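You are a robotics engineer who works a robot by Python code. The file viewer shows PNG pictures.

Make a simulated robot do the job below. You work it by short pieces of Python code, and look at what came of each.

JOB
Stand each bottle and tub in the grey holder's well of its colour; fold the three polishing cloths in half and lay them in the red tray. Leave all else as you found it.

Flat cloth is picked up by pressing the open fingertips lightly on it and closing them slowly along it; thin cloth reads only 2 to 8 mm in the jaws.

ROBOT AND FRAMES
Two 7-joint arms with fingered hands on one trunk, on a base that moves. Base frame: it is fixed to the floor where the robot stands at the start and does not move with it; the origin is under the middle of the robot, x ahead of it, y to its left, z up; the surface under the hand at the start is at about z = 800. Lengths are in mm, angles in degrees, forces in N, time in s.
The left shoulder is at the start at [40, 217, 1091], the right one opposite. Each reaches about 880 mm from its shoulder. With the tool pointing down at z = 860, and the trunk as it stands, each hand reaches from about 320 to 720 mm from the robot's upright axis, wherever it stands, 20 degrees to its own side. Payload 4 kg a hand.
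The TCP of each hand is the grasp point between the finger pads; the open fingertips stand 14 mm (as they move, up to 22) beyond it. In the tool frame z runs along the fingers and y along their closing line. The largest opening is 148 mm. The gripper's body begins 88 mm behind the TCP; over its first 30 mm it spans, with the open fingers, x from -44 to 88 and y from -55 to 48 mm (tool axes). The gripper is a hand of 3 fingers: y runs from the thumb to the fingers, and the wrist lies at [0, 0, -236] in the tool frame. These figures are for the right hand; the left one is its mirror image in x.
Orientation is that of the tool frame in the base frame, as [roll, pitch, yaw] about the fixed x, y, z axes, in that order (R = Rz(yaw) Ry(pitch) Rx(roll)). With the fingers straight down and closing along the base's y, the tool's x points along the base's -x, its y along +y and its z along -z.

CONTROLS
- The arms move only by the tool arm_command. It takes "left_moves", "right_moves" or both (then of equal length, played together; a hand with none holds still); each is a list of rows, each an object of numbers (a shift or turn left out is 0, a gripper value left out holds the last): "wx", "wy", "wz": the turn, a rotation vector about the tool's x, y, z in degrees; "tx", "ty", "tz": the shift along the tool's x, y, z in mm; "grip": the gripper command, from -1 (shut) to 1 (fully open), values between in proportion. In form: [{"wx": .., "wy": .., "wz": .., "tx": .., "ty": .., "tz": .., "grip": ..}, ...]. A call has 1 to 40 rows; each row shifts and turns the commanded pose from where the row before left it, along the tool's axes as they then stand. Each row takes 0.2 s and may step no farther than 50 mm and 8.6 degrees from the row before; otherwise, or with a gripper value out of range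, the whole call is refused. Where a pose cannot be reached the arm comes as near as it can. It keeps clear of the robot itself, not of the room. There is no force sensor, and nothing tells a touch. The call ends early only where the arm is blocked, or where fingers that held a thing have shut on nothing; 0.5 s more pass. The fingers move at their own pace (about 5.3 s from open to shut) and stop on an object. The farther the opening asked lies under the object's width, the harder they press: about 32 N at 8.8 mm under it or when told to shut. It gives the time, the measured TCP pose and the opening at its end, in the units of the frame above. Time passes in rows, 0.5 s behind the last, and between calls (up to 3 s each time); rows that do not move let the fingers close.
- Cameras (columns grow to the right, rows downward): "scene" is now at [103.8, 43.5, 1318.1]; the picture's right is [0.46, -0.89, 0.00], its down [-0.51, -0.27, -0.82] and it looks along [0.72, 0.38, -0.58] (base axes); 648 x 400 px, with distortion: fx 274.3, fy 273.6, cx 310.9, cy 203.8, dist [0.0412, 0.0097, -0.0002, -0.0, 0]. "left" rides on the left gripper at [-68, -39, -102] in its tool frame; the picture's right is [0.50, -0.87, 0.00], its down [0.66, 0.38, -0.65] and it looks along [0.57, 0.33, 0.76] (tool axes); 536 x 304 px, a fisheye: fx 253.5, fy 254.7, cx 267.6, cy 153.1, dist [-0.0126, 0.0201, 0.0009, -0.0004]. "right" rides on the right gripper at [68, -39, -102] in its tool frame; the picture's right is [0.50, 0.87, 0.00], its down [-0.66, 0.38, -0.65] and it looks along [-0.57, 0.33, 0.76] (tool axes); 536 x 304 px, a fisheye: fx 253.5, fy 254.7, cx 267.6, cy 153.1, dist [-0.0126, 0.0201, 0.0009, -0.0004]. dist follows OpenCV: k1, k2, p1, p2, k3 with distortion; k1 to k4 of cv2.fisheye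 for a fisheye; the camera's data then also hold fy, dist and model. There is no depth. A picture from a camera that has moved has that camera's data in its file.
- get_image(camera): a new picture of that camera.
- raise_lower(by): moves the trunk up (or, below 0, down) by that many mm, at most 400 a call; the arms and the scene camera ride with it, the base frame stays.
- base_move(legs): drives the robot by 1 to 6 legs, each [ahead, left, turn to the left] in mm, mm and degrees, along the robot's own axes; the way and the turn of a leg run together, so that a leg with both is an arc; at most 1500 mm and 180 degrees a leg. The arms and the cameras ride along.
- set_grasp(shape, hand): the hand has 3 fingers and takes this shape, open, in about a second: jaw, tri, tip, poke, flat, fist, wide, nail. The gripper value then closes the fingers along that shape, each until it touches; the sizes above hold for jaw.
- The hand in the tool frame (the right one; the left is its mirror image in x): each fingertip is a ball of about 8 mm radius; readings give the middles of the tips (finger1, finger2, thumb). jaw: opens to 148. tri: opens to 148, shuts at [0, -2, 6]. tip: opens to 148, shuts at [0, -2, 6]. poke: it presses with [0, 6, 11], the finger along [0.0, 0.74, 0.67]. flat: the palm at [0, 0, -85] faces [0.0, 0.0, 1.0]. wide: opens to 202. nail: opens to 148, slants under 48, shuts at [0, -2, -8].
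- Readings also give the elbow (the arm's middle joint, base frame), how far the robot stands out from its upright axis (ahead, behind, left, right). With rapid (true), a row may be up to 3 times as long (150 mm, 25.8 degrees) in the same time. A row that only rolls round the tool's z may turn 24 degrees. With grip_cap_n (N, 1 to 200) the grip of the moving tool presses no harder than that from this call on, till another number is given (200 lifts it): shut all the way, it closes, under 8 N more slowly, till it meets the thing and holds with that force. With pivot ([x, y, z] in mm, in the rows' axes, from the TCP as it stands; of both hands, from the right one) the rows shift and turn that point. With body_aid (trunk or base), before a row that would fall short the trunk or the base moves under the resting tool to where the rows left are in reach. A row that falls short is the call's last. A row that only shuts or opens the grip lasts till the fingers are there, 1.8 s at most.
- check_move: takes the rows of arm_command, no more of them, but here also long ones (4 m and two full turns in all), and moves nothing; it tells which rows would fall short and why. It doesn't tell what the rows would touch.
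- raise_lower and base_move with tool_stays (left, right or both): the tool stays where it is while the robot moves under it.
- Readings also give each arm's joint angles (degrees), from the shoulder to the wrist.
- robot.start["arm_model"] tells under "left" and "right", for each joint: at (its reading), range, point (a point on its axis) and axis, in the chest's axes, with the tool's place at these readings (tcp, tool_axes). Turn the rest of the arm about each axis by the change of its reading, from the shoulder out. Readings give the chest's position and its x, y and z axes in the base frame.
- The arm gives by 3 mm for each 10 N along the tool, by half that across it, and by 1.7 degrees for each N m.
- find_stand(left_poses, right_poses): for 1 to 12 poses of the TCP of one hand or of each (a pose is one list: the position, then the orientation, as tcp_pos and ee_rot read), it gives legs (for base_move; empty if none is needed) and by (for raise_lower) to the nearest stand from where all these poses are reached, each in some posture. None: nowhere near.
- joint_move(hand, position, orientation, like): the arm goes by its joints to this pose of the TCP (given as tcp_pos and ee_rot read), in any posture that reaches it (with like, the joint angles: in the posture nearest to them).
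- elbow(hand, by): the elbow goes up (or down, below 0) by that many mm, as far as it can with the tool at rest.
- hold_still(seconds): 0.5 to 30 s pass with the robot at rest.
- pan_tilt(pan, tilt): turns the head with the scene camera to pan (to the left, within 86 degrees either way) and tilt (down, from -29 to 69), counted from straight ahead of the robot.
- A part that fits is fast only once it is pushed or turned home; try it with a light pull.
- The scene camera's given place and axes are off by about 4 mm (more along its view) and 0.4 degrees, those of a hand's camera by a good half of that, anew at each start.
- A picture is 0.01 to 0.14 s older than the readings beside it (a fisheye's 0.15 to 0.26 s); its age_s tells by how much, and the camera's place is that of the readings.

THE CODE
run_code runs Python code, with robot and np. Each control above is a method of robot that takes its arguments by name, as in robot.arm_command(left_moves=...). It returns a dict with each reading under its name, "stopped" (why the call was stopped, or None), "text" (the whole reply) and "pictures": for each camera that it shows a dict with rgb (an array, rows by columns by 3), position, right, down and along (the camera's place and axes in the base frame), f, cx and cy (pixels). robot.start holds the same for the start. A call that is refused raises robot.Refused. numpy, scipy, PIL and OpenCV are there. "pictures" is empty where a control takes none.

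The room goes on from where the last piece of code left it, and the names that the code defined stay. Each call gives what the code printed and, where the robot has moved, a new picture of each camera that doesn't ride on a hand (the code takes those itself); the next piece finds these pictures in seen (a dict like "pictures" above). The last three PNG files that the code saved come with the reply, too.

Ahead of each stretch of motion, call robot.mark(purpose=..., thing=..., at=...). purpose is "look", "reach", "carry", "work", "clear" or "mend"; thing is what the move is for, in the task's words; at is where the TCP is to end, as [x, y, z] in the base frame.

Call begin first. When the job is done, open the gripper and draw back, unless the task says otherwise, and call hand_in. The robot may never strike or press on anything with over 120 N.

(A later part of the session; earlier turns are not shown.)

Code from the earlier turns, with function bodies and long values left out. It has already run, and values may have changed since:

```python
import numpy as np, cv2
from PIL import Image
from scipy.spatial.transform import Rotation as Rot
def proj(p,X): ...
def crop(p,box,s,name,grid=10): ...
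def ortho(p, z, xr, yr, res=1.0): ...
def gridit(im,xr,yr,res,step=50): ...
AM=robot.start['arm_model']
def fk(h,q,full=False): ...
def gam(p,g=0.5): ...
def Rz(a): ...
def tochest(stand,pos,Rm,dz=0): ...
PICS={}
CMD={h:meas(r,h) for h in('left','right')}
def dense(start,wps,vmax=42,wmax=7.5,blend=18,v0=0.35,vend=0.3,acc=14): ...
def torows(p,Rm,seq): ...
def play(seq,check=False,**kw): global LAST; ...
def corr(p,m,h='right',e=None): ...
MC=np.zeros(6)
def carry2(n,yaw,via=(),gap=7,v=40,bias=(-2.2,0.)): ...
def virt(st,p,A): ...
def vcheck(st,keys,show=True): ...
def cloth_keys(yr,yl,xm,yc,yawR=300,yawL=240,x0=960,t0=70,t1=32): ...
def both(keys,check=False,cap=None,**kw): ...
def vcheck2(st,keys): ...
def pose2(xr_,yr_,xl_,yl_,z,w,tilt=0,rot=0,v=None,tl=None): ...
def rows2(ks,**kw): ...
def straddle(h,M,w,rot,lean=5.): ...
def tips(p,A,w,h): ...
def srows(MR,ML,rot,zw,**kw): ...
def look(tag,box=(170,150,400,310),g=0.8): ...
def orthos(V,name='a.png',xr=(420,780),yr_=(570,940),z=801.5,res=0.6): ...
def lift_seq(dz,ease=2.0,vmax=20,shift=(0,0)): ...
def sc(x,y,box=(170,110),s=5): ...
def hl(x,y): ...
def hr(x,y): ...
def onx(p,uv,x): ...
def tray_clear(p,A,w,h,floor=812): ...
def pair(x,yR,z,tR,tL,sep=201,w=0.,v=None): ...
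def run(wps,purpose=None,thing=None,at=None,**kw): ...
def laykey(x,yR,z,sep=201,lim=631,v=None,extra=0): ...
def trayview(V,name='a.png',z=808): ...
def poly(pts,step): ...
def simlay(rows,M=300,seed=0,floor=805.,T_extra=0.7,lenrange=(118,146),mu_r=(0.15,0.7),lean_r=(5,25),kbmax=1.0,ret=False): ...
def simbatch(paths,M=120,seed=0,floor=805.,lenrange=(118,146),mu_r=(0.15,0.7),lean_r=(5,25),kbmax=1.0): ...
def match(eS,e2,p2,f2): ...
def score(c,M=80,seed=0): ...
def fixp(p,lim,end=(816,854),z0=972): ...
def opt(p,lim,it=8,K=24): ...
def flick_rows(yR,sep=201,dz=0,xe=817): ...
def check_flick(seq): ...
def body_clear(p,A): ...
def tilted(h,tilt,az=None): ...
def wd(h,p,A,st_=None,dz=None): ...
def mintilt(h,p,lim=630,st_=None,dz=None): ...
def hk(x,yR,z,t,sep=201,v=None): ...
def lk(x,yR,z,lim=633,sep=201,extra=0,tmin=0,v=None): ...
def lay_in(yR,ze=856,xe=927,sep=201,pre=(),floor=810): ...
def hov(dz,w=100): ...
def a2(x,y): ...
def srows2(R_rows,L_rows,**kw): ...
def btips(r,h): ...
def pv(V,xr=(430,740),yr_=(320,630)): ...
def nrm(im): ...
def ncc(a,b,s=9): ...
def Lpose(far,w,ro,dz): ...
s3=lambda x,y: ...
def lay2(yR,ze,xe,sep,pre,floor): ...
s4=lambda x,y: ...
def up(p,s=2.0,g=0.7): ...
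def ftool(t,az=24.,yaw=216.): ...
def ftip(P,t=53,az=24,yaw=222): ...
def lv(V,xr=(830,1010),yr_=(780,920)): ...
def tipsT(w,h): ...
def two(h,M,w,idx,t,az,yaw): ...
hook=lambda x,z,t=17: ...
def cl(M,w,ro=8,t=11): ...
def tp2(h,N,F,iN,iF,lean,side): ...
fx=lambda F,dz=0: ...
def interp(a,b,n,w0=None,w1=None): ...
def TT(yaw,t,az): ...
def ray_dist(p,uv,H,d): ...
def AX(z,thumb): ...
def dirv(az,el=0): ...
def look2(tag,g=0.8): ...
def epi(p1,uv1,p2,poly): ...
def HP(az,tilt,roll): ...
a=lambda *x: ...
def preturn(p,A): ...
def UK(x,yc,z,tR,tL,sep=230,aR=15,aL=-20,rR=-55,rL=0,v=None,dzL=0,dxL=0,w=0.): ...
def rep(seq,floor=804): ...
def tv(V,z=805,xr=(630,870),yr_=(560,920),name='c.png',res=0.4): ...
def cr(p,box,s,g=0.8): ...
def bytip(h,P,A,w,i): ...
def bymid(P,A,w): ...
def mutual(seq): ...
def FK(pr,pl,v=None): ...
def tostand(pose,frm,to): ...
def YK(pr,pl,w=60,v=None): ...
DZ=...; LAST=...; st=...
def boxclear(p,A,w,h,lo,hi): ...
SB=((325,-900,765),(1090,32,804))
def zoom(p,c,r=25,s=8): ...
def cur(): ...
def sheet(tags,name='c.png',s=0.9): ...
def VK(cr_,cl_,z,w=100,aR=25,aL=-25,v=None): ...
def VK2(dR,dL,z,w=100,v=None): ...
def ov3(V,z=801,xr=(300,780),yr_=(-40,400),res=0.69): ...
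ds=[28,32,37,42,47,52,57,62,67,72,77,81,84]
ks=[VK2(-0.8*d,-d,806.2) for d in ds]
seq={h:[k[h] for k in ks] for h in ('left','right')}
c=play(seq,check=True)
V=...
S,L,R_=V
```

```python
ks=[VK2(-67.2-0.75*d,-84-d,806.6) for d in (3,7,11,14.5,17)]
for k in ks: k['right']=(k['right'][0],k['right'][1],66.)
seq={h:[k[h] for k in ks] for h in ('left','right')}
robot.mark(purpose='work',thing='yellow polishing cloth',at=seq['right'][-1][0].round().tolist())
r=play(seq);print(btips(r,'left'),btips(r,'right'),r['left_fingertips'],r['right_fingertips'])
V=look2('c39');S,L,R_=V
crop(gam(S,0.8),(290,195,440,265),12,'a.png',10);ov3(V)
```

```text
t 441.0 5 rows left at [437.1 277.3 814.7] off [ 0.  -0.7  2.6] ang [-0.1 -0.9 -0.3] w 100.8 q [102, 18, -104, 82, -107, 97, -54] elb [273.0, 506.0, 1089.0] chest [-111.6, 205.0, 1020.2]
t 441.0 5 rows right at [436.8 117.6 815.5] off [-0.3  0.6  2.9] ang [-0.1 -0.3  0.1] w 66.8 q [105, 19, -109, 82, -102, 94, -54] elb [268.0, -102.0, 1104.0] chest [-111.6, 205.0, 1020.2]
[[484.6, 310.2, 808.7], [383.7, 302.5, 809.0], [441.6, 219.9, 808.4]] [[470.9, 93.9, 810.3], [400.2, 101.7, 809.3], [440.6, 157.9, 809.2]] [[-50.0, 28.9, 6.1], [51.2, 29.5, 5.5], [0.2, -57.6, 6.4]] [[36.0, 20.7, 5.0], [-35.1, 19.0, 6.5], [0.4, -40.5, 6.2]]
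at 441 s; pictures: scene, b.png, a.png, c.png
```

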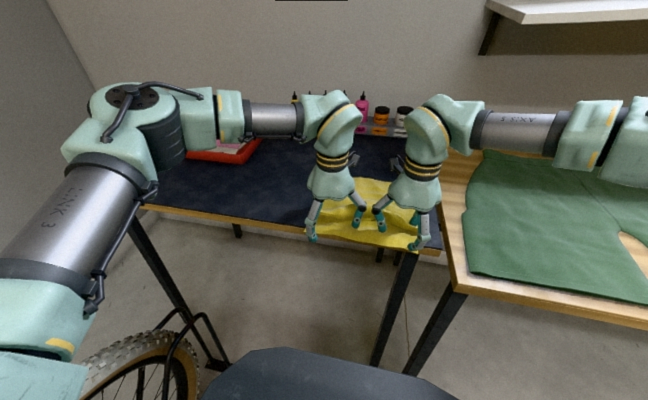

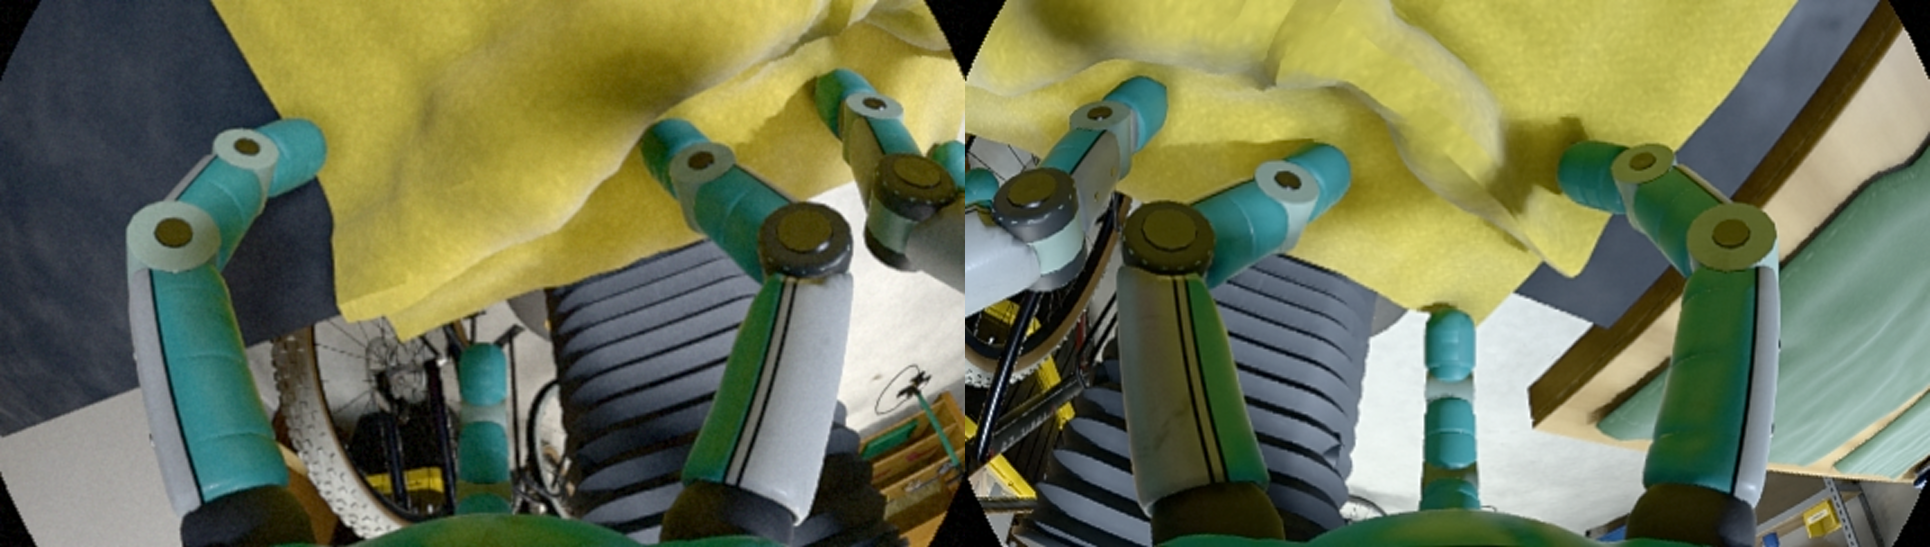

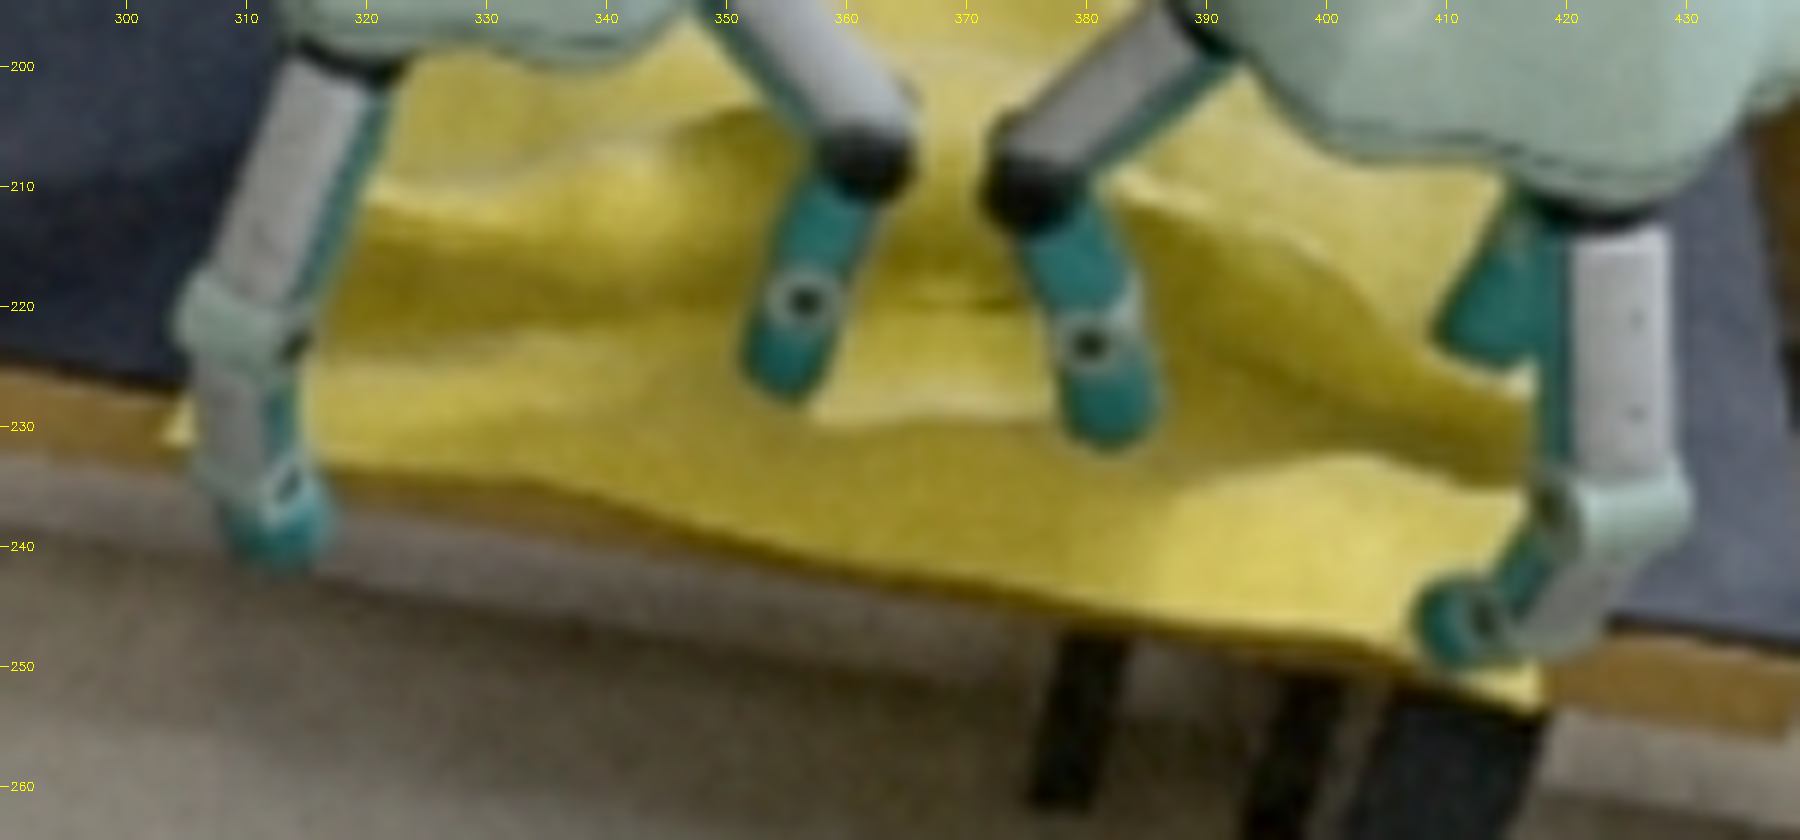

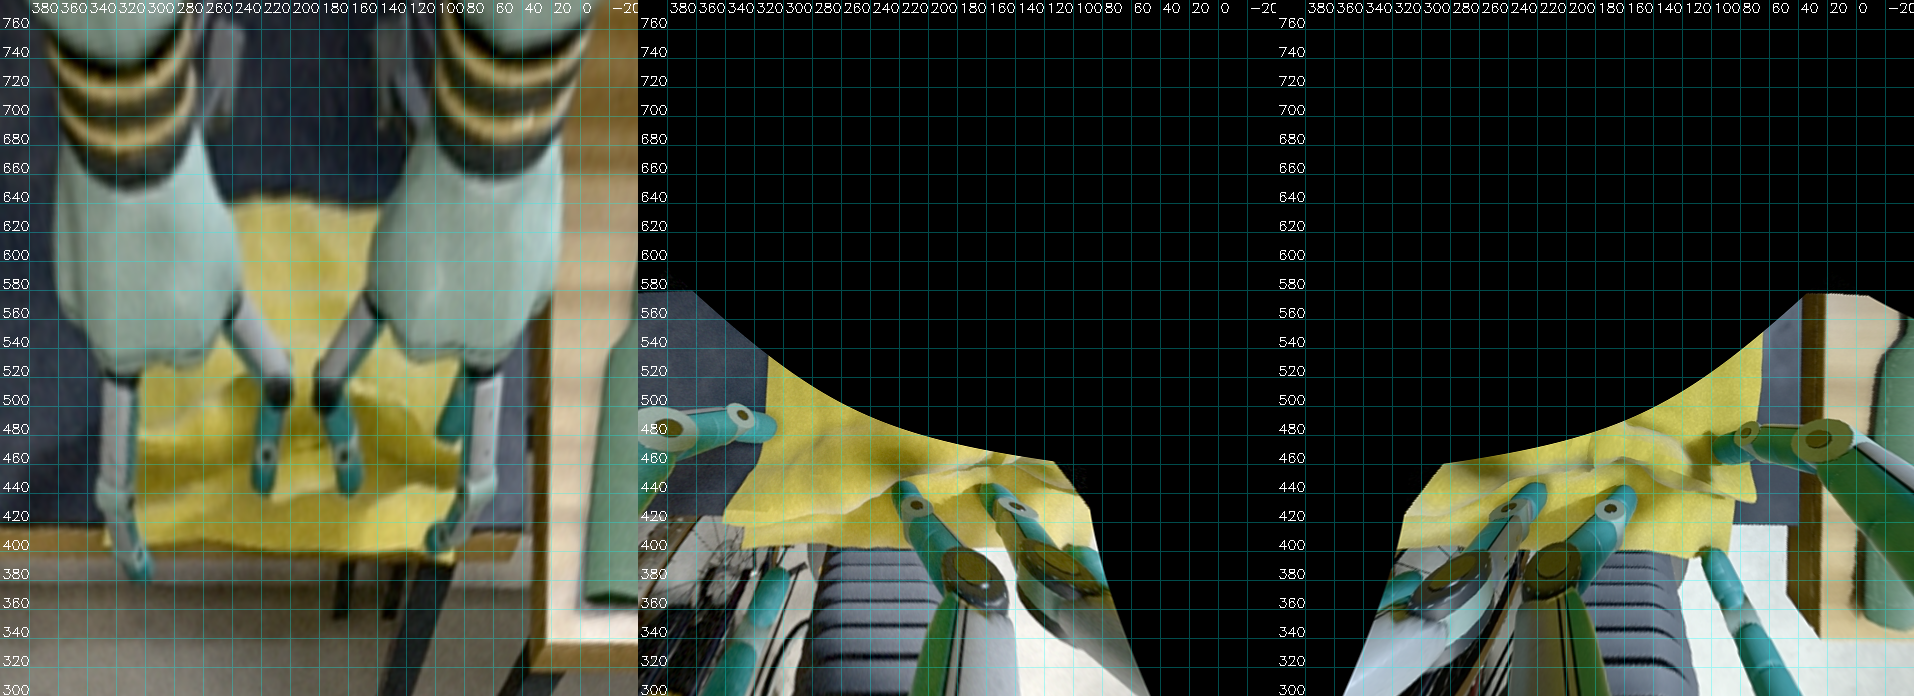

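```python
def PK(pr,pl,t=62,w=44,v=None,aR=12,aL=-12):
    k={'right':bymid(pr,HP(aR,t,-60),w),'left':bymid(pl,HP(aL,t,60),w)}
    if v:k['v']=v
    return k
c0=cur()
U={h:(c0[h][0]+[0,0,42],c0[h][1],c0[h][2]-(10 if h=='left' else 0)) for h in c0}
wps=[dict(U,v=16),PK((385,104,858),(385,300,858),t=38,w=62),PK((368,98,812),(368,310,812),t=58,w=48,v=14)]
seq=dense(c0,wps,vmax=28,wmax=6,blend=9,acc=5)
print(mutual(seq),[min(boxclear(*k,h,*SB) for k in seq[h]) for h in seq],[[boxclear(*k,h,(400,70,770),(660,335,828)) for k in seq[h]] for h in seq])
c=play(seq,check=True)
s2=dense({h:seq[h][-1] for h in seq},[PK((410,98,806),(412,312,806),t=62,w=44)],vmax=14)
c2=play({h:seq[h]+s2[h] for h in seq},check=True)
```

```text
11 [172.1, 33.9] [[-10.5, -10.5, -0.4, 9.4, 12.9, 16.0, 19.3, 22.6, 25.5, 28.0, 30.0, 29.3, 24.4, 18.0, 11.9, 6.8, 4.2, 4.6, 6.3, 7.4], [-10.5, -10.5, 0.2, 8.8, 9.4, 11.0, 14.8, 19.6, 24.4, 27.6, 29.8, 29.3, 24.4, 18.0, 11.9, 6.8, 4.2, 4.6, 6.3, 7.4]]
20 rows; left hand would fall short: row 15, 16, 17, 18, 19 (row 15: joint 5 at its end (1 is at the shoulder); short by 4.0 mm and 1.0 degrees; the last pose is in reach with the trunk moved by 50.0 mm; with body_aid the robot looks for a place from which the rows are in reach)
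right hand would fall short: row 16, 17, 18, 19 (row 16: joint 5 at its end (1 is at the shoulder); short by 8.0 mm and 3.0 degrees; the last pose is in reach with the trunk moved by 50.0 mm; with body_aid the robot looks for a place from which the rows are in reach)
left fingertips at the last pose, as now bent (base frame): [[393.0, 355.0, 836.0], [337.0, 315.0, 762.0], [372.0, 257.0, 837.0]]
right fingertips at the last pose, as now bent (base frame): [[385.0, 65.0, 831.0], [346.0, 94.0, 779.0], [371.0, 135.0, 831.0]]
24 rows; left hand would fall short: row 15, 16, 17, 18, 19, 21, 22, 23, 24 (row 15: joint 5 at its end (1 is at the shoulder); short by 4.0 mm and 1.0 degrees; another posture of the arm reaches the last pose; with body_aid the robot looks for a place from which the rows are in reach)
right hand would fall short: row 16, 17, 18, 19, 21, 22, 23, 24 (row 16: joint 5 at its end (1 is at the shoulder); short by 8.0 mm and 3.0 degrees; another posture of the arm reaches the last pose; with body_aid the robot looks for a place from which the rows are in reach)
left fingertips at the last pose, as now bent (base frame): [[435.0, 357.0, 831.0], [385.0, 316.0, 754.0], [414.0, 259.0, 832.0]]
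right fingertips at the last pose, as now bent (base frame): [[426.0, 65.0, 825.0], [391.0, 94.0, 771.0], [411.0, 135.0, 825.0]]
at 441 s; pictures: scene
```

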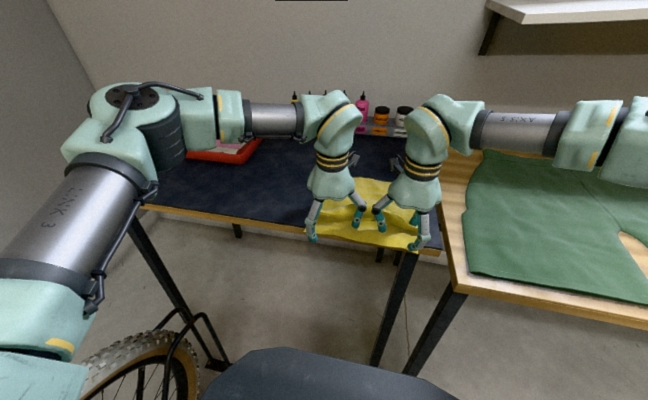

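```python
print([ (j['range']) for j in robot.start['arm_model']['left']['joints']] if 'joints' in robot.start['arm_model']['left'] else robot.start['arm_model']['left'].keys())
def chk(seq):
    rows={h+'_moves':torows(*CMD[h],seq[h]) for h in seq}
    c=robot.check_move(**{k:v[:40] for k,v in rows.items()});t=c['text']
    return t.split('\nleft fingertips')[0].split('\nright fingertips')[0]
for t,az in ((50,12),(55,12),(55,22),(55,0),(62,25),(62,35)):
    wps=[dict(U,v=16),PK((385,104,858),(385,300,858),t=t*0.6,w=62,aR=az,aL=-az),PK((372,98,815),(372,310,815),t=t-4,w=48,v=14,aR=az,aL=-az),PK((410,98,806),(412,312,806),t=t,w=44,aR=az,aL=-az)]
    seq=dense(c0,wps,vmax=28,wmax=6,blend=9,acc=5)
    print(t,az,[min(boxclear(*k,h,*SB) for k in seq[h]) for h in seq],chk(seq)[:400])
```

```text
dict_keys(['at', 'range', 'point', 'axis', 'slides', 'tcp', 'tool_axes'])
50 12 [172.0, 30.7] left hand would fall short: row 17, 18, 19, 20 (row 17: joint 5 at its end (1 is at the shoulder); short by 7.0 mm and 2.0 degrees; another posture of the arm reaches the last pose; with body_aid the robot looks for a place from which the rows are in reach)
right hand would fall short: row 17, 18, 19, 20 (row 17: joint 5 at its end (1 is at the shoulder); short by 7.0 mm and 2.0 degrees; another p
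55 12 [172.0, 30.5] left hand would fall short: row 16, 17, 18, 19, 20, 21 (row 16: joint 5 at its end (1 is at the shoulder); short by 5.0 mm and 2.0 degrees; another posture of the arm reaches the last pose; with body_aid the robot looks for a place from which the rows are in reach)
right hand would fall short: row 16, 17, 18, 19, 20, 21 (row 16: joint 5 at its end (1 is at the shoulder); short by 4.0 mm and 1.0 de
55 22 [172.1, 22.9] left hand would fall short: row 16, 17, 18, 19, 20 (row 16: joint 5 at its end (1 is at the shoulder); short by 8.0 mm and 3.0 degrees; another posture of the arm reaches the last pose; with body_aid the robot looks for a place from which the rows are in reach)
right hand would fall short: row 16, 17, 18, 19, 20 (row 16: joint 5 at its end (1 is at the shoulder); short by 8.0 mm and 3.0 degrees; a
55 0 [172.0, 29.7] left hand would fall short: row 18, 19, 20, 22 (row 18: joint 5 at its end (1 is at the shoulder); short by 5.0 mm and 2.0 degrees; another posture of the arm reaches the last pose; with body_aid the robot looks for a place from which the rows are in reach)
right hand would fall short: row 18, 19, 20, 22 (row 18: joint 5 at its end (1 is at the shoulder); short by 5.0 mm and 2.0 degrees; another p
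62 25 [172.1, 15.9] left hand would fall short: row 16, 17, 18, 19, 20, 21, 22 (row 16: joint 5 at its end (1 is at the shoulder); short by 7.0 mm and 3.0 degrees; another posture of the arm reaches the last pose; with body_aid the robot looks for a place from which the rows are in reach)
right hand would fall short: row 16, 17, 18, 19, 20, 21, 22 (row 16: joint 5 at its end (1 is at the shoulder); short by 6.0 mm an
62 35 [172.1, 2.6] left hand would fall short: row 18, 19 (row 18: joint 5 at its end (1 is at the shoulder); short by 7.0 mm and 3.0 degrees; another posture of the arm reaches the last pose; with body_aid the robot looks for a place from which the rows are in reach)
right hand would fall short: row 18, 19, 20 (row 18: joint 5 at its end (1 is at the shoulder); short by 6.0 mm and 3.0 degrees; another posture of th
at 441 s; pictures: scene
```

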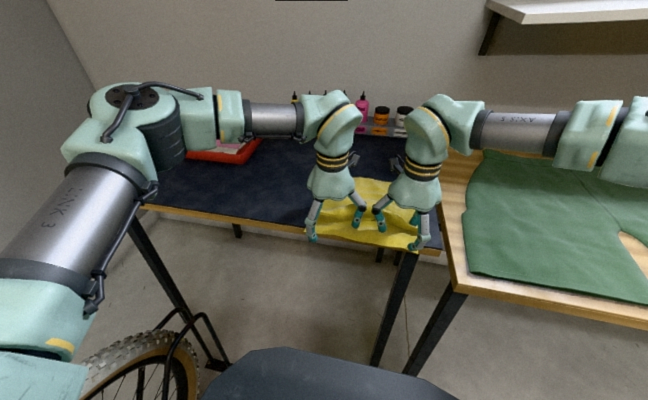

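```python
for dz,t,az in ((70,60,8),(90,62,8),(110,66,8),(110,66,0),(130,70,5)):
    wps=[dict(U,v=16),PK((400,104,880),(400,300,880),t=t*0.5,w=62,aR=az,aL=-az),PK((378,100,812+dz),(378,308,812+dz),t=t-4,w=46,v=20,aR=az,aL=-az),PK((410,100,806+dz),(412,310,806+dz),t=t,w=44,aR=az,aL=-az)]
    seq=dense(c0,wps,vmax=28,wmax=6,blend=6,acc=5)
    print(dz,t,az,int(wd('left',*wps[2]['left'][:2])),chk(seq)[:500])
```

```text
70 60 8 271 left hand would fall short: row 17, 18, 19, 20 (row 17: joint 5 at its end (1 is at the shoulder); short by 2.0 mm and 3.0 degrees; another posture of the arm reaches the last pose; with body_aid the robot looks for a place from which the rows are in reach)
right hand would fall short: row 17, 18, 19, 20 (row 17: joint 5 at its end (1 is at the shoulder); short by 1.0 mm and 3.0 degrees; another posture of the arm reaches the last pose; with body_aid the robot looks for a place from which the ro
90 62 8 267 left hand would fall short: row 17, 18, 19, 20 (row 17: joint 4, 5 at its end (1 is at the shoulder); short by 3.0 mm and 4.0 degrees; another posture of the arm reaches the last pose; with body_aid the robot looks for a place from which the rows are in reach)
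right hand would fall short: row 17, 18, 19, 20 (row 17: joint 4, 5 at its end (1 is at the shoulder); short by 3.0 mm and 4.0 degrees; another posture of the arm reaches the last pose; with body_aid the robot looks for a place from which 
110 66 8 259 left hand would fall short: row 17, 18, 19, 20, 22 (row 17: joint 4, 5 at its end (1 is at the shoulder); short by 5.0 mm and 4.0 degrees; another posture of the arm reaches the last pose; with body_aid the robot looks for a place from which the rows are in reach)
right hand would fall short: row 17, 18, 19, 20, 21 (row 17: joint 4, 5 at its end (1 is at the shoulder); short by 5.0 mm and 3.0 degrees; another posture of the arm reaches the last pose; with body_aid the robot looks for a place fro
110 66 0 268 left hand would fall short: row 18, 19, 20, 22 (row 18: joint 4, 5 at its end (1 is at the shoulder); short by 4.0 mm and 3.0 degrees; another posture of the arm reaches the last pose; with body_aid the robot looks for a place from which the rows are in reach)
right hand would fall short: row 18, 19, 20, 22 (row 18: joint 4, 5 at its end (1 is at the shoulder); short by 4.0 mm and 3.0 degrees; another posture of the arm reaches the last pose; with body_aid the robot looks for a place from which 
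130 70 5 255 left hand would fall short: row 18, 19, 20, 21, 22 (row 18: joint 4, 5 at its end (1 is at the shoulder); short by 8.0 mm and 4.0 degrees; another posture of the arm reaches the last pose; with body_aid the robot looks for a place from which the rows are in reach)
right hand would fall short: row 18, 19, 20, 21, 22 (row 18: joint 4, 5 at its end (1 is at the shoulder); short by 8.0 mm and 4.0 degrees; another posture of the arm reaches the last pose; with body_aid the robot looks for a place fro
at 441 s; pictures: scene
```

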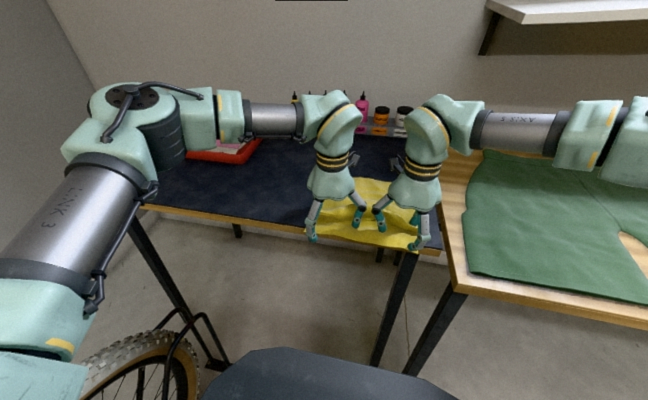

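```python
for dx,dz,t,az in ((60,0,55,8),(100,0,58,8),(100,0,62,8),(140,0,62,8),(140,0,68,8),(100,60,66,8),(140,60,70,8),(140,0,62,-5),(100,0,62,-10)):
    wps=[dict(U,v=16),PK((400+dx,104,880),(400+dx,300,880),t=t*0.5,w=62,aR=az,aL=-az),PK((378+dx,100,812+dz),(378+dx,308,812+dz),t=t-4,w=46,v=20,aR=az,aL=-az),PK((410+dx,100,806+dz),(412+dx,310,806+dz),t=t,w=44,aR=az,aL=-az)]
    seq=dense(c0,wps,vmax=28,wmax=6,blend=6,acc=5)
    print(dx,dz,t,az,int(wd('left',*wps[2]['left'][:2])),chk(seq)[:160])
print(robot.start['arm_model']['left']['range'])
Image.fromarray(np.vstack([np.hstack([cv2.resize(gam(PICS[t+'_'+c],0.7)['rgb'],None,fx=1.8,fy=1.8,interpolation=cv2.INTER_CUBIC) for c in ('left','right')]) for t in ('beige_hang','pink_hang')])).save('a.png')
print(proj(PICS['beige_hang_right'],[[-500,200,0],[-500,0,0],[-500,400,0]]),proj(PICS['pink_hang_right'],[[-500,200,0],[-500,0,0],[-500,400,0]]),proj(PICS['c39_right'],[[-500,200,0],[-500,0,0],[-500,-100,0]]),proj(PICS['c39_left'],[[-500,200,0],[-500,400,0],[-500,550,0]]))
```

```text
60 0 55 8 345 left hand would fall short: row 16, 17, 18, 19 (row 16: joint 5 at its end (1 is at the shoulder); short by 9.0 mm and 3.0 degrees; another posture of the arm r
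100 0 58 8 378 left hand would fall short: row 16, 17, 18, 19 (row 16: joint 5 at its end (1 is at the shoulder); short by 9.0 mm and 3.0 degrees; another posture of the arm r
100 0 62 8 371 left hand would fall short: row 16, 17, 18, 19, 20 (row 16: joint 5 at its end (1 is at the shoulder); short by 9.0 mm and 3.0 degrees; another posture of the a
140 0 62 8 409 left hand would fall short: row 16, 17, 18, 19, 20 (row 16: joint 5 at its end (1 is at the shoulder); short by 4.0 mm and 1.0 degrees; another posture of the a
140 0 68 8 402 left hand would fall short: row 16, 17, 18, 19, 20, 21 (row 16: joint 5 at its end (1 is at the shoulder); short by 5.0 mm and 2.0 degrees; another posture of t
100 60 66 8 356 left hand would fall short: row 17, 18, 19, 20, 21 (row 17: joint 5 at its end (1 is at the shoulder); short by 3.0 mm and 3.0 degrees; another posture of the a
140 60 70 8 389 left hand would fall short: row 18, 19, 20, 21, 22 (row 18: joint 5 at its end (1 is at the shoulder); short by 4.0 mm and 4.0 degrees; another posture of the a
140 0 62 -5 420 left hand would fall short: row 19, 21 (row 19: joint 3, 5 at its end (1 is at the shoulder); short by 10.0 mm and 2.0 degrees; another posture of the arm reach
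100 0 62 -10 392 left hand would fall short: row 20, 22 (row 20: joint 3, 5 at its end (1 is at the shoulder); short by 5.0 mm and 1.0 degrees; another posture of the arm reache
[[-66.0, 170.0], [-23.0, 147.0], [-147.0, 147.0], [2.0, 144.0], [-164.0, 164.0], [-164.0, 164.0], [-172.0, 172.0]]
[[419.65849908 129.23453217]
 [444.51746298 114.04523998]
 [393.04131266 144.89644003]] [[419.00834792 203.11806971]
 [449.08209322 192.34948211]
 [388.13746927 213.15516532]] [[178.37119656 165.69177548]
 [213.62822889 177.48243303]
 [231.01313068 183.07042034]] [[356.97602163 168.64446047]
 [321.70108702 180.50400613]
 [295.76621553 188.80313133]]
at 441 s; pictures: scene, a.png
```

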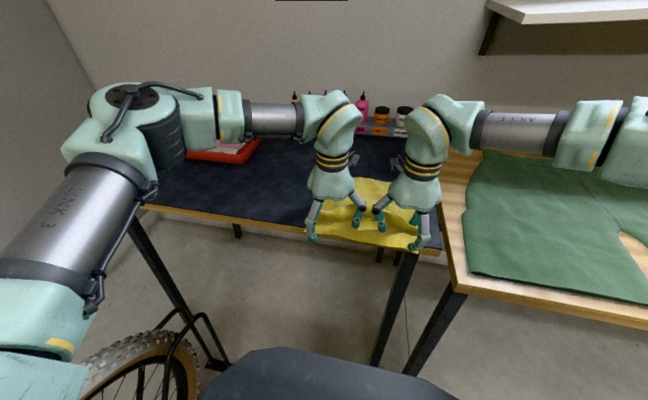

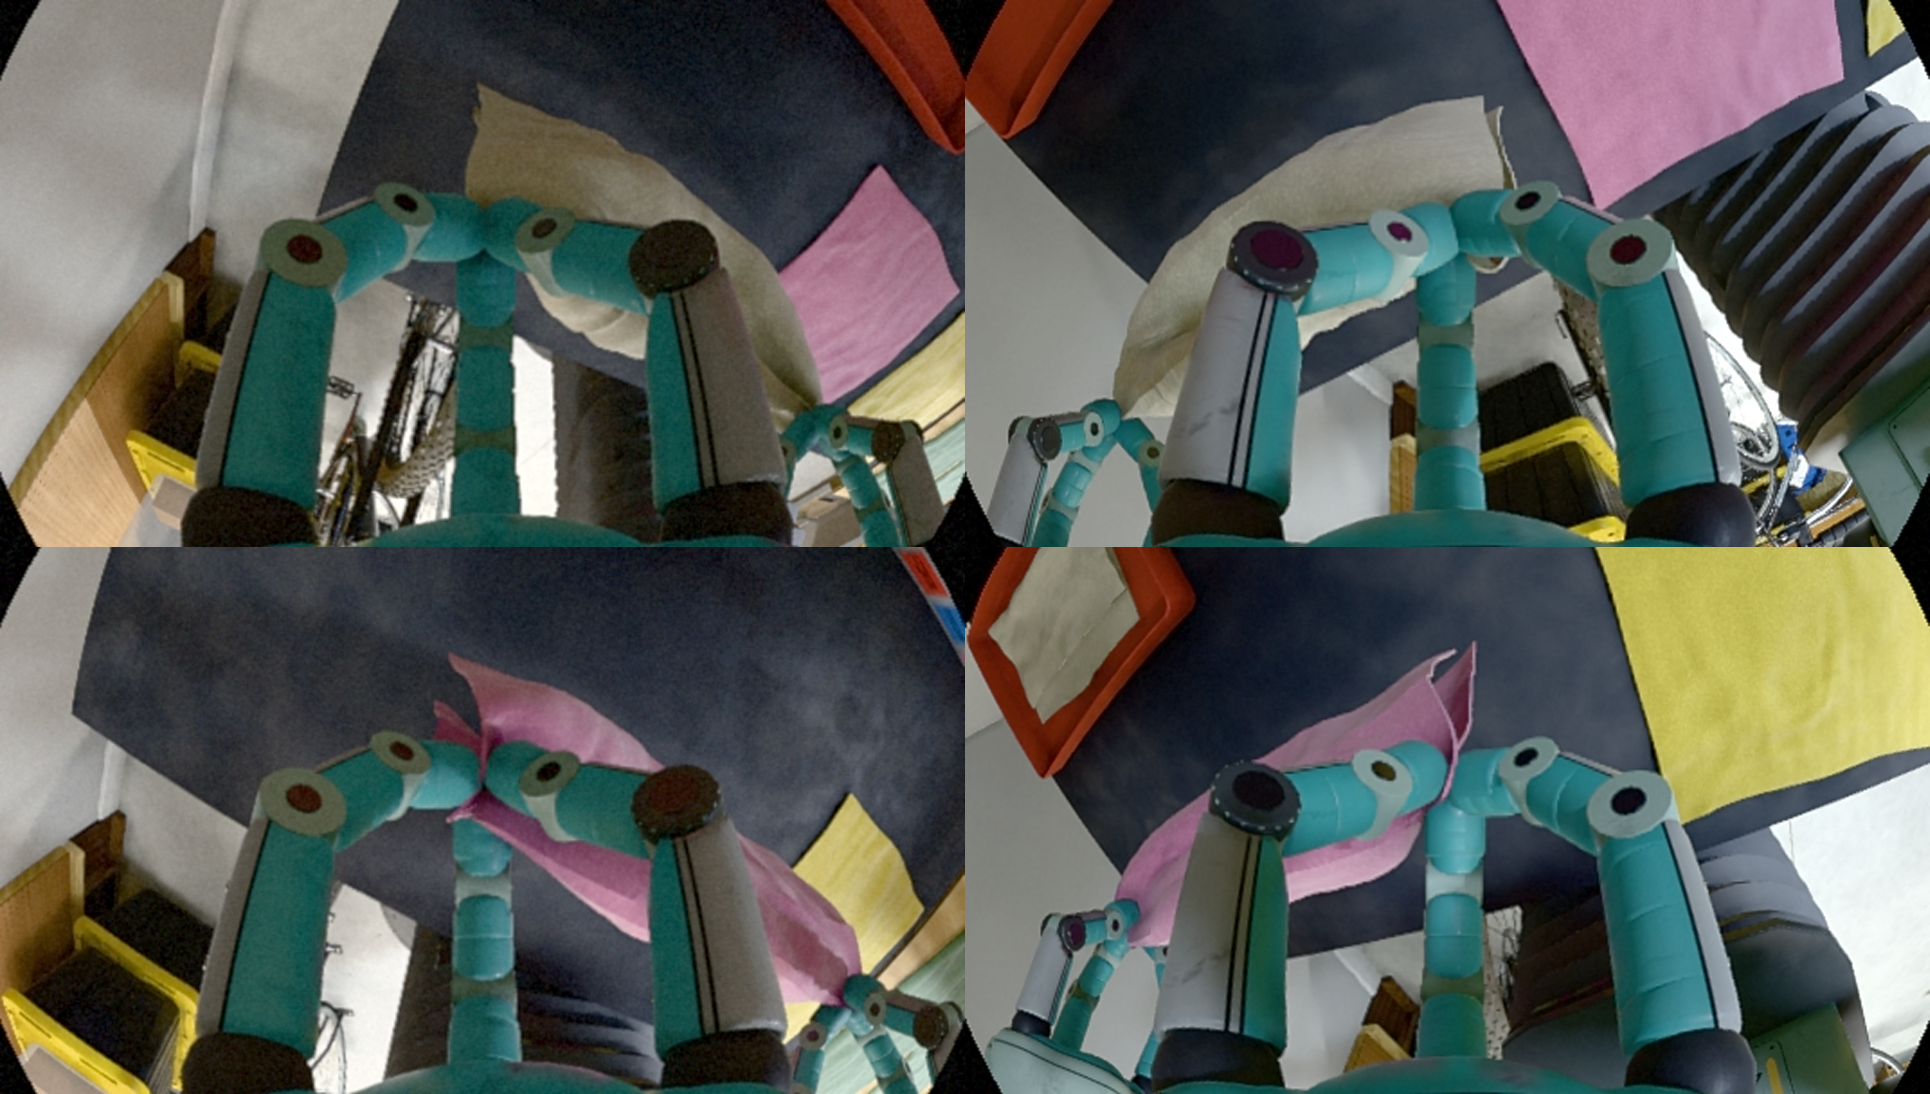

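```python
def ike(h,pos,Rm,ez,q0,n=100,stand=None,dz=None):
    stand=st if stand is None else stand;dz=DZ if dz is None else dz
    p1,R1=tochest(stand,pos,Rm,dz);q=np.array(q0,float)
    for it in range(n):
        T,A,pts,axs=fk(h,q,True)
        e=np.r_[(p1-T)/300,Rot.from_matrix(R1@A.T).as_rotvec(),(ez-1088-dz-pts[3][2])/300]
        if np.linalg.norm(e)<5e-4: break
        Je=np.r_[np.cross(axs[:3],pts[3]-pts[:3])[:,2],0,0,0,0]/300
        J=np.vstack([np.cross(axs,T-pts).T/300,axs.T,Je])
        dq=J.T@np.linalg.solve(J@J.T+1e-4*np.eye(7),e);dq*=min(1,0.15/np.abs(dq).max());q=q+np.degrees(dq)
    return q,np.linalg.norm(e),(Rz(stand[2])@(pts[3]+[4,2,1088+dz])+[stand[0],stand[1],0]).round()
for name,K in (('mid',PK((400,104,870),(400,300,870),t=30,w=62)),('pre',PK((380,100,812),(380,308,812),t=58)),('pinch',PK((410,100,806),(412,310,806),t=62)),('pinch70',PK((410,100,806),(412,310,806),t=70)),('lift',PK((500,100,1110),(500,310,1110),t=62))):
    for h in ('left',):
        q=np.array(LAST[h+'_joint angles'])
        for ez in (1100,1050,1000,950,900,850,800):
            q,e,el=ike(h,K[h][0],K[h][1],ez,q);print(name,h,ez,q.round().astype(int),round(e,3),el)
```

```text
mid left 1100 [ 105   34  -97  121 -136   92   -9] 0.0 [ 234.  600. 1100.]
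mid left 1050 [  95   34  -84  121 -145  106  -18] 0.0 [ 242.  600. 1050.]
mid left 1000 [  85   32  -71  121 -156  121  -30] 0.0 [ 248.  591. 1000.]
mid left 950 [  75   28  -58  121 -172  138  -47] 0.0 [251. 571. 950.]
mid left 900 [  66   22  -46  121 -204  167  -79] 0.0 [250. 537. 900.]
mid left 850 [  58   14  -34  121 -232  185 -108] 0.182 [242. 494. 854.]
mid left 800 [  52   12  -29  123 -235  180 -111] 0.195 [222. 490. 819.]
pre left 1100 [ 107   27 -133  142 -196   99   34] 0.0 [ 249.  569. 1100.]
pre left 1050 [  98   33 -121  142 -197  103   20] 0.0 [ 243.  600. 1050.]
pre left 1000 [  88   37 -108  142 -199  108    7] 0.0 [ 232.  618. 1000.]
pre left 950 [  77   39  -95  142 -201  112   -5] 0.0 [219. 627. 950.]
pre left 900 [  66   38  -82  142 -204  116  -18] 0.0 [204. 626. 900.]
pre left 850 [  55   36  -68  142 -208  120  -31] 0.0 [185. 615. 850.]
pre left 800 [  44   31  -55  142 -212  124  -46] 0.0 [163. 592. 800.]
pinch left 1100 [ 107   26 -138  136 -200   95   39] 0.0 [ 252.  562. 1100.]
pinch left 1050 [  98   33 -125  136 -201   98   25] 0.0 [ 243.  598. 1050.]
pinch left 1000 [  88   37 -112  136 -202  100   12] 0.0 [ 231.  620. 1000.]
pinch left 950 [  77   39  -99  136 -203  102    0] 0.0 [216. 632. 950.]
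pinch left 900 [  66   40  -84  136 -204  105  -12] 0.0 [199. 633. 900.]
pinch left 850 [  54   38  -70  136 -206  107  -24] 0.0 [178. 624. 850.]
pinch left 800 [  43   33  -56  136 -209  109  -38] 0.0 [155. 602. 800.]
pinch70 left 1100 [ 107   19 -147  137 -217  108   45] 0.0 [ 266.  523. 1100.]
pinch70 left 1050 [  99   28 -135  137 -218  107   30] 0.0 [ 254.  576. 1050.]
pinch70 left 1000 [  89   35 -122  137 -218  106   18] 0.0 [ 238.  609. 1000.]
pinch70 left 950 [  78   39 -108  137 -218  104    7] 0.0 [218. 628. 950.]
pinch70 left 900 [  66   40  -93  137 -218  103   -4] 0.0 [196. 636. 900.]
pinch70 left 850 [  54   40  -78  137 -217  101  -15] 0.0 [171. 633. 850.]
pinch70 left 800 [  42   36  -63  137 -216  100  -27] 0.0 [143. 618. 800.]
lift left 1100 [ 102   33  -66  109 -158  104  -33] 0.0 [ 234.  598. 1100.]
lift left 1050 [  92   28  -51  109 -173  119  -49] 0.0 [ 257.  571. 1050.]
lift left 1000 [  83   18  -35  109 -194  137  -72] 0.0 [ 275.  521. 1000.]
lift left 950 [  74   -1  -12  109 -246  169 -126] 0.0 [282. 411. 950.]
lift left 900 [  68   -5   -8  112 -257  175 -138] 0.138 [266. 353. 914.]
lift left 850 [  63   -6   -7  114 -264  180 -144] 0.334 [262. 406. 882.]
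lift left 800 [  58   -8   -5  117 -257  169 -138] 0.432 [248. 391. 854.]
at 441 s; pictures: none, as the robot has not moved
```

```python
h='left';rg=np.array(AM[h]['range'])
for dx in (0,80):
  for dz in (0,-80,-160):
    for az in (-15,0,15,30):
        out=[]
        for t in (40,45,50,55,60,65):
            K=PK((405,100,812),(405,310,812),t=t,aL=-az);best=(-99,0)
            q=np.array([100,32,-101,120,-142,83,-9.])
            for ez in (1100,1030,960,890):
                q,e,el=ike(h,K[h][0],K[h][1],ez+dz,q,stand=(st[0]-dx,st[1],st[2]),dz=DZ+dz)
                m=np.minimum(q-rg[:,0],rg[:,1]-q).min()
                if e<0.002 and m>best[0]: best=(int(m),ez+dz)
            out.append(best)
        print(dx,dz,az,out)
```

```text
0 0 -15 [(7, 1100), (0, 1100), (-6, 1100), (-13, 1100), (-20, 1100), (-26, 1100)]
0 0 0 [(6, 1100), (-1, 1100), (-10, 1100), (-19, 1100), (-28, 1100), (-37, 1100)]
0 0 15 [(9, 1100), (0, 1100), (-10, 1100), (-21, 1100), (-32, 1100), (-42, 1030)]
0 0 30 [(17, 1100), (8, 1030), (0, 1030), (-7, 960), (-13, 890), (-20, 890)]
0 -80 -15 [(5, 1020), (-1, 1020), (-8, 1020), (-16, 1020), (-25, 1020), (-34, 1020)]
0 -80 0 [(11, 1020), (4, 1020), (-3, 1020), (-12, 1020), (-21, 1020), (-30, 1020)]
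0 -80 15 [(16, 1020), (12, 1020), (3, 1020), (-5, 1020), (-15, 1020), (-26, 1020)]
0 -80 30 [(18, 950), (14, 950), (11, 950), (6, 950), (-1, 880), (-8, 810)]
0 -160 -15 [(-5, 940), (-11, 940), (-18, 940), (-27, 940), (-37, 940), (-50, 940)]
0 -160 0 [(9, 940), (4, 940), (-1, 940), (-7, 940), (-15, 940), (-23, 940)]
0 -160 15 [(20, 940), (16, 940), (12, 940), (6, 940), (0, 940), (-9, 940)]
0 -160 30 [(22, 870), (18, 870), (15, 870), (11, 870), (8, 870), (5, 870)]
80 0 -15 [(14, 1100), (8, 1100), (1, 1100), (-5, 1100), (-11, 1100), (-17, 1100)]
80 0 0 [(15, 1100), (7, 1100), (-1, 1100), (-10, 1100), (-18, 1100), (-26, 1100)]
80 0 15 [(20, 1100), (10, 1100), (0, 1100), (-10, 1030), (-20, 1030), (-29, 960)]
80 0 30 [(27, 1030), (20, 1030), (11, 1030), (4, 960), (-1, 890), (-8, 890)]
80 -80 -15 [(11, 1020), (5, 1020), (0, 1020), (-7, 1020), (-14, 1020), (-21, 1020)]
80 -80 0 [(17, 1020), (10, 1020), (3, 1020), (-3, 1020), (-11, 1020), (-20, 1020)]
80 -80 15 [(26, 1020), (19, 1020), (11, 1020), (2, 1020), (-7, 1020), (-17, 1020)]
80 -80 30 [(36, 1020), (32, 1020), (25, 1020), (15, 950), (7, 880), (0, 810)]
80 -160 -15 [(2, 940), (-2, 940), (-7, 940), (-12, 940), (-18, 940), (-24, 940)]
80 -160 0 [(14, 940), (10, 940), (5, 940), (0, 940), (-6, 940), (-14, 940)]
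80 -160 15 [(26, 940), (23, 940), (18, 940), (12, 940), (5, 940), (-3, 940)]
80 -160 30 [(40, 940), (36, 940), (32, 940), (28, 940), (21, 940), (12, 870)]
at 441 s; pictures: none, as the robot has not moved
```

```python
wps=[dict(U,v=16),PK((395,106,858),(395,298,858),t=24,w=62,aR=16,aL=-16),PK((382,100,828),(382,308,828),t=41,w=50,v=14,aR=16,aL=-16)]
seq=dense(c0,wps,vmax=28,wmax=6,blend=8,acc=5)
print(mutual(seq),[min(boxclear(*k,h,*SB) for k in seq[h]) for h in seq],[[boxclear(*k,h,(400,70,770),(660,335,828)) for k in seq[h]] for h in seq])
t=chk(seq);print(t)
if 'every row is in reach' in t:
    robot.mark(purpose='reach',thing='yellow polishing cloth',at=seq['right'][-1][0].round().tolist())
    r=play(seq);print(btips(r,'left'),btips(r,'right'))
    V=look2('c40');S,L,R_=V
    crop(gam(S,0.8),(280,170,450,270),10,'a.png',10);ov3(V)
```

```text
11 [172.0, 41.8] [[-10.5, -10.5, -1.4, 9.2, 13.4, 17.0, 20.6, 23.6, 25.8, 25.4, 21.7, 17.2, 12.6, 8.0, 4.3, 1.8, 0.3], [-10.5, -10.5, -0.7, 9.1, 10.7, 13.9, 18.9, 23.3, 25.7, 25.4, 21.7, 17.2, 12.6, 8.0, 4.3, 1.8, 0.3]]
every row is in reach
t 445.9 17 rows left at [377.6 308.5 832.9] off [-0.6 -0.6  0.4] ang [-0.  -0.2  0.1] w 49.3 q [100, 38, -105, 136, -159, 90, 4] elb [225.0, 624.0, 1069.0] chest [-112.5, 205.1, 1020.2]
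t 445.9 17 rows right at [377.4  99.3 833. ] off [-0.8  0.4  0.5] ang [ 0.3 -0.1 -0.1] w 50.0 q [105, 38, -111, 136, -157, 84, 10] elb [222.0, -212.0, 1091.0] chest [-112.5, 205.1, 1020.2]
[[401.3, 331.3, 839.0], [357.2, 314.0, 805.8], [385.0, 276.2, 838.9]] [[400.6, 75.7, 838.6], [357.9, 93.9, 807.2], [385.6, 131.0, 839.1]]
at 446 s; pictures: scene, b.png, a.png, c.png
```

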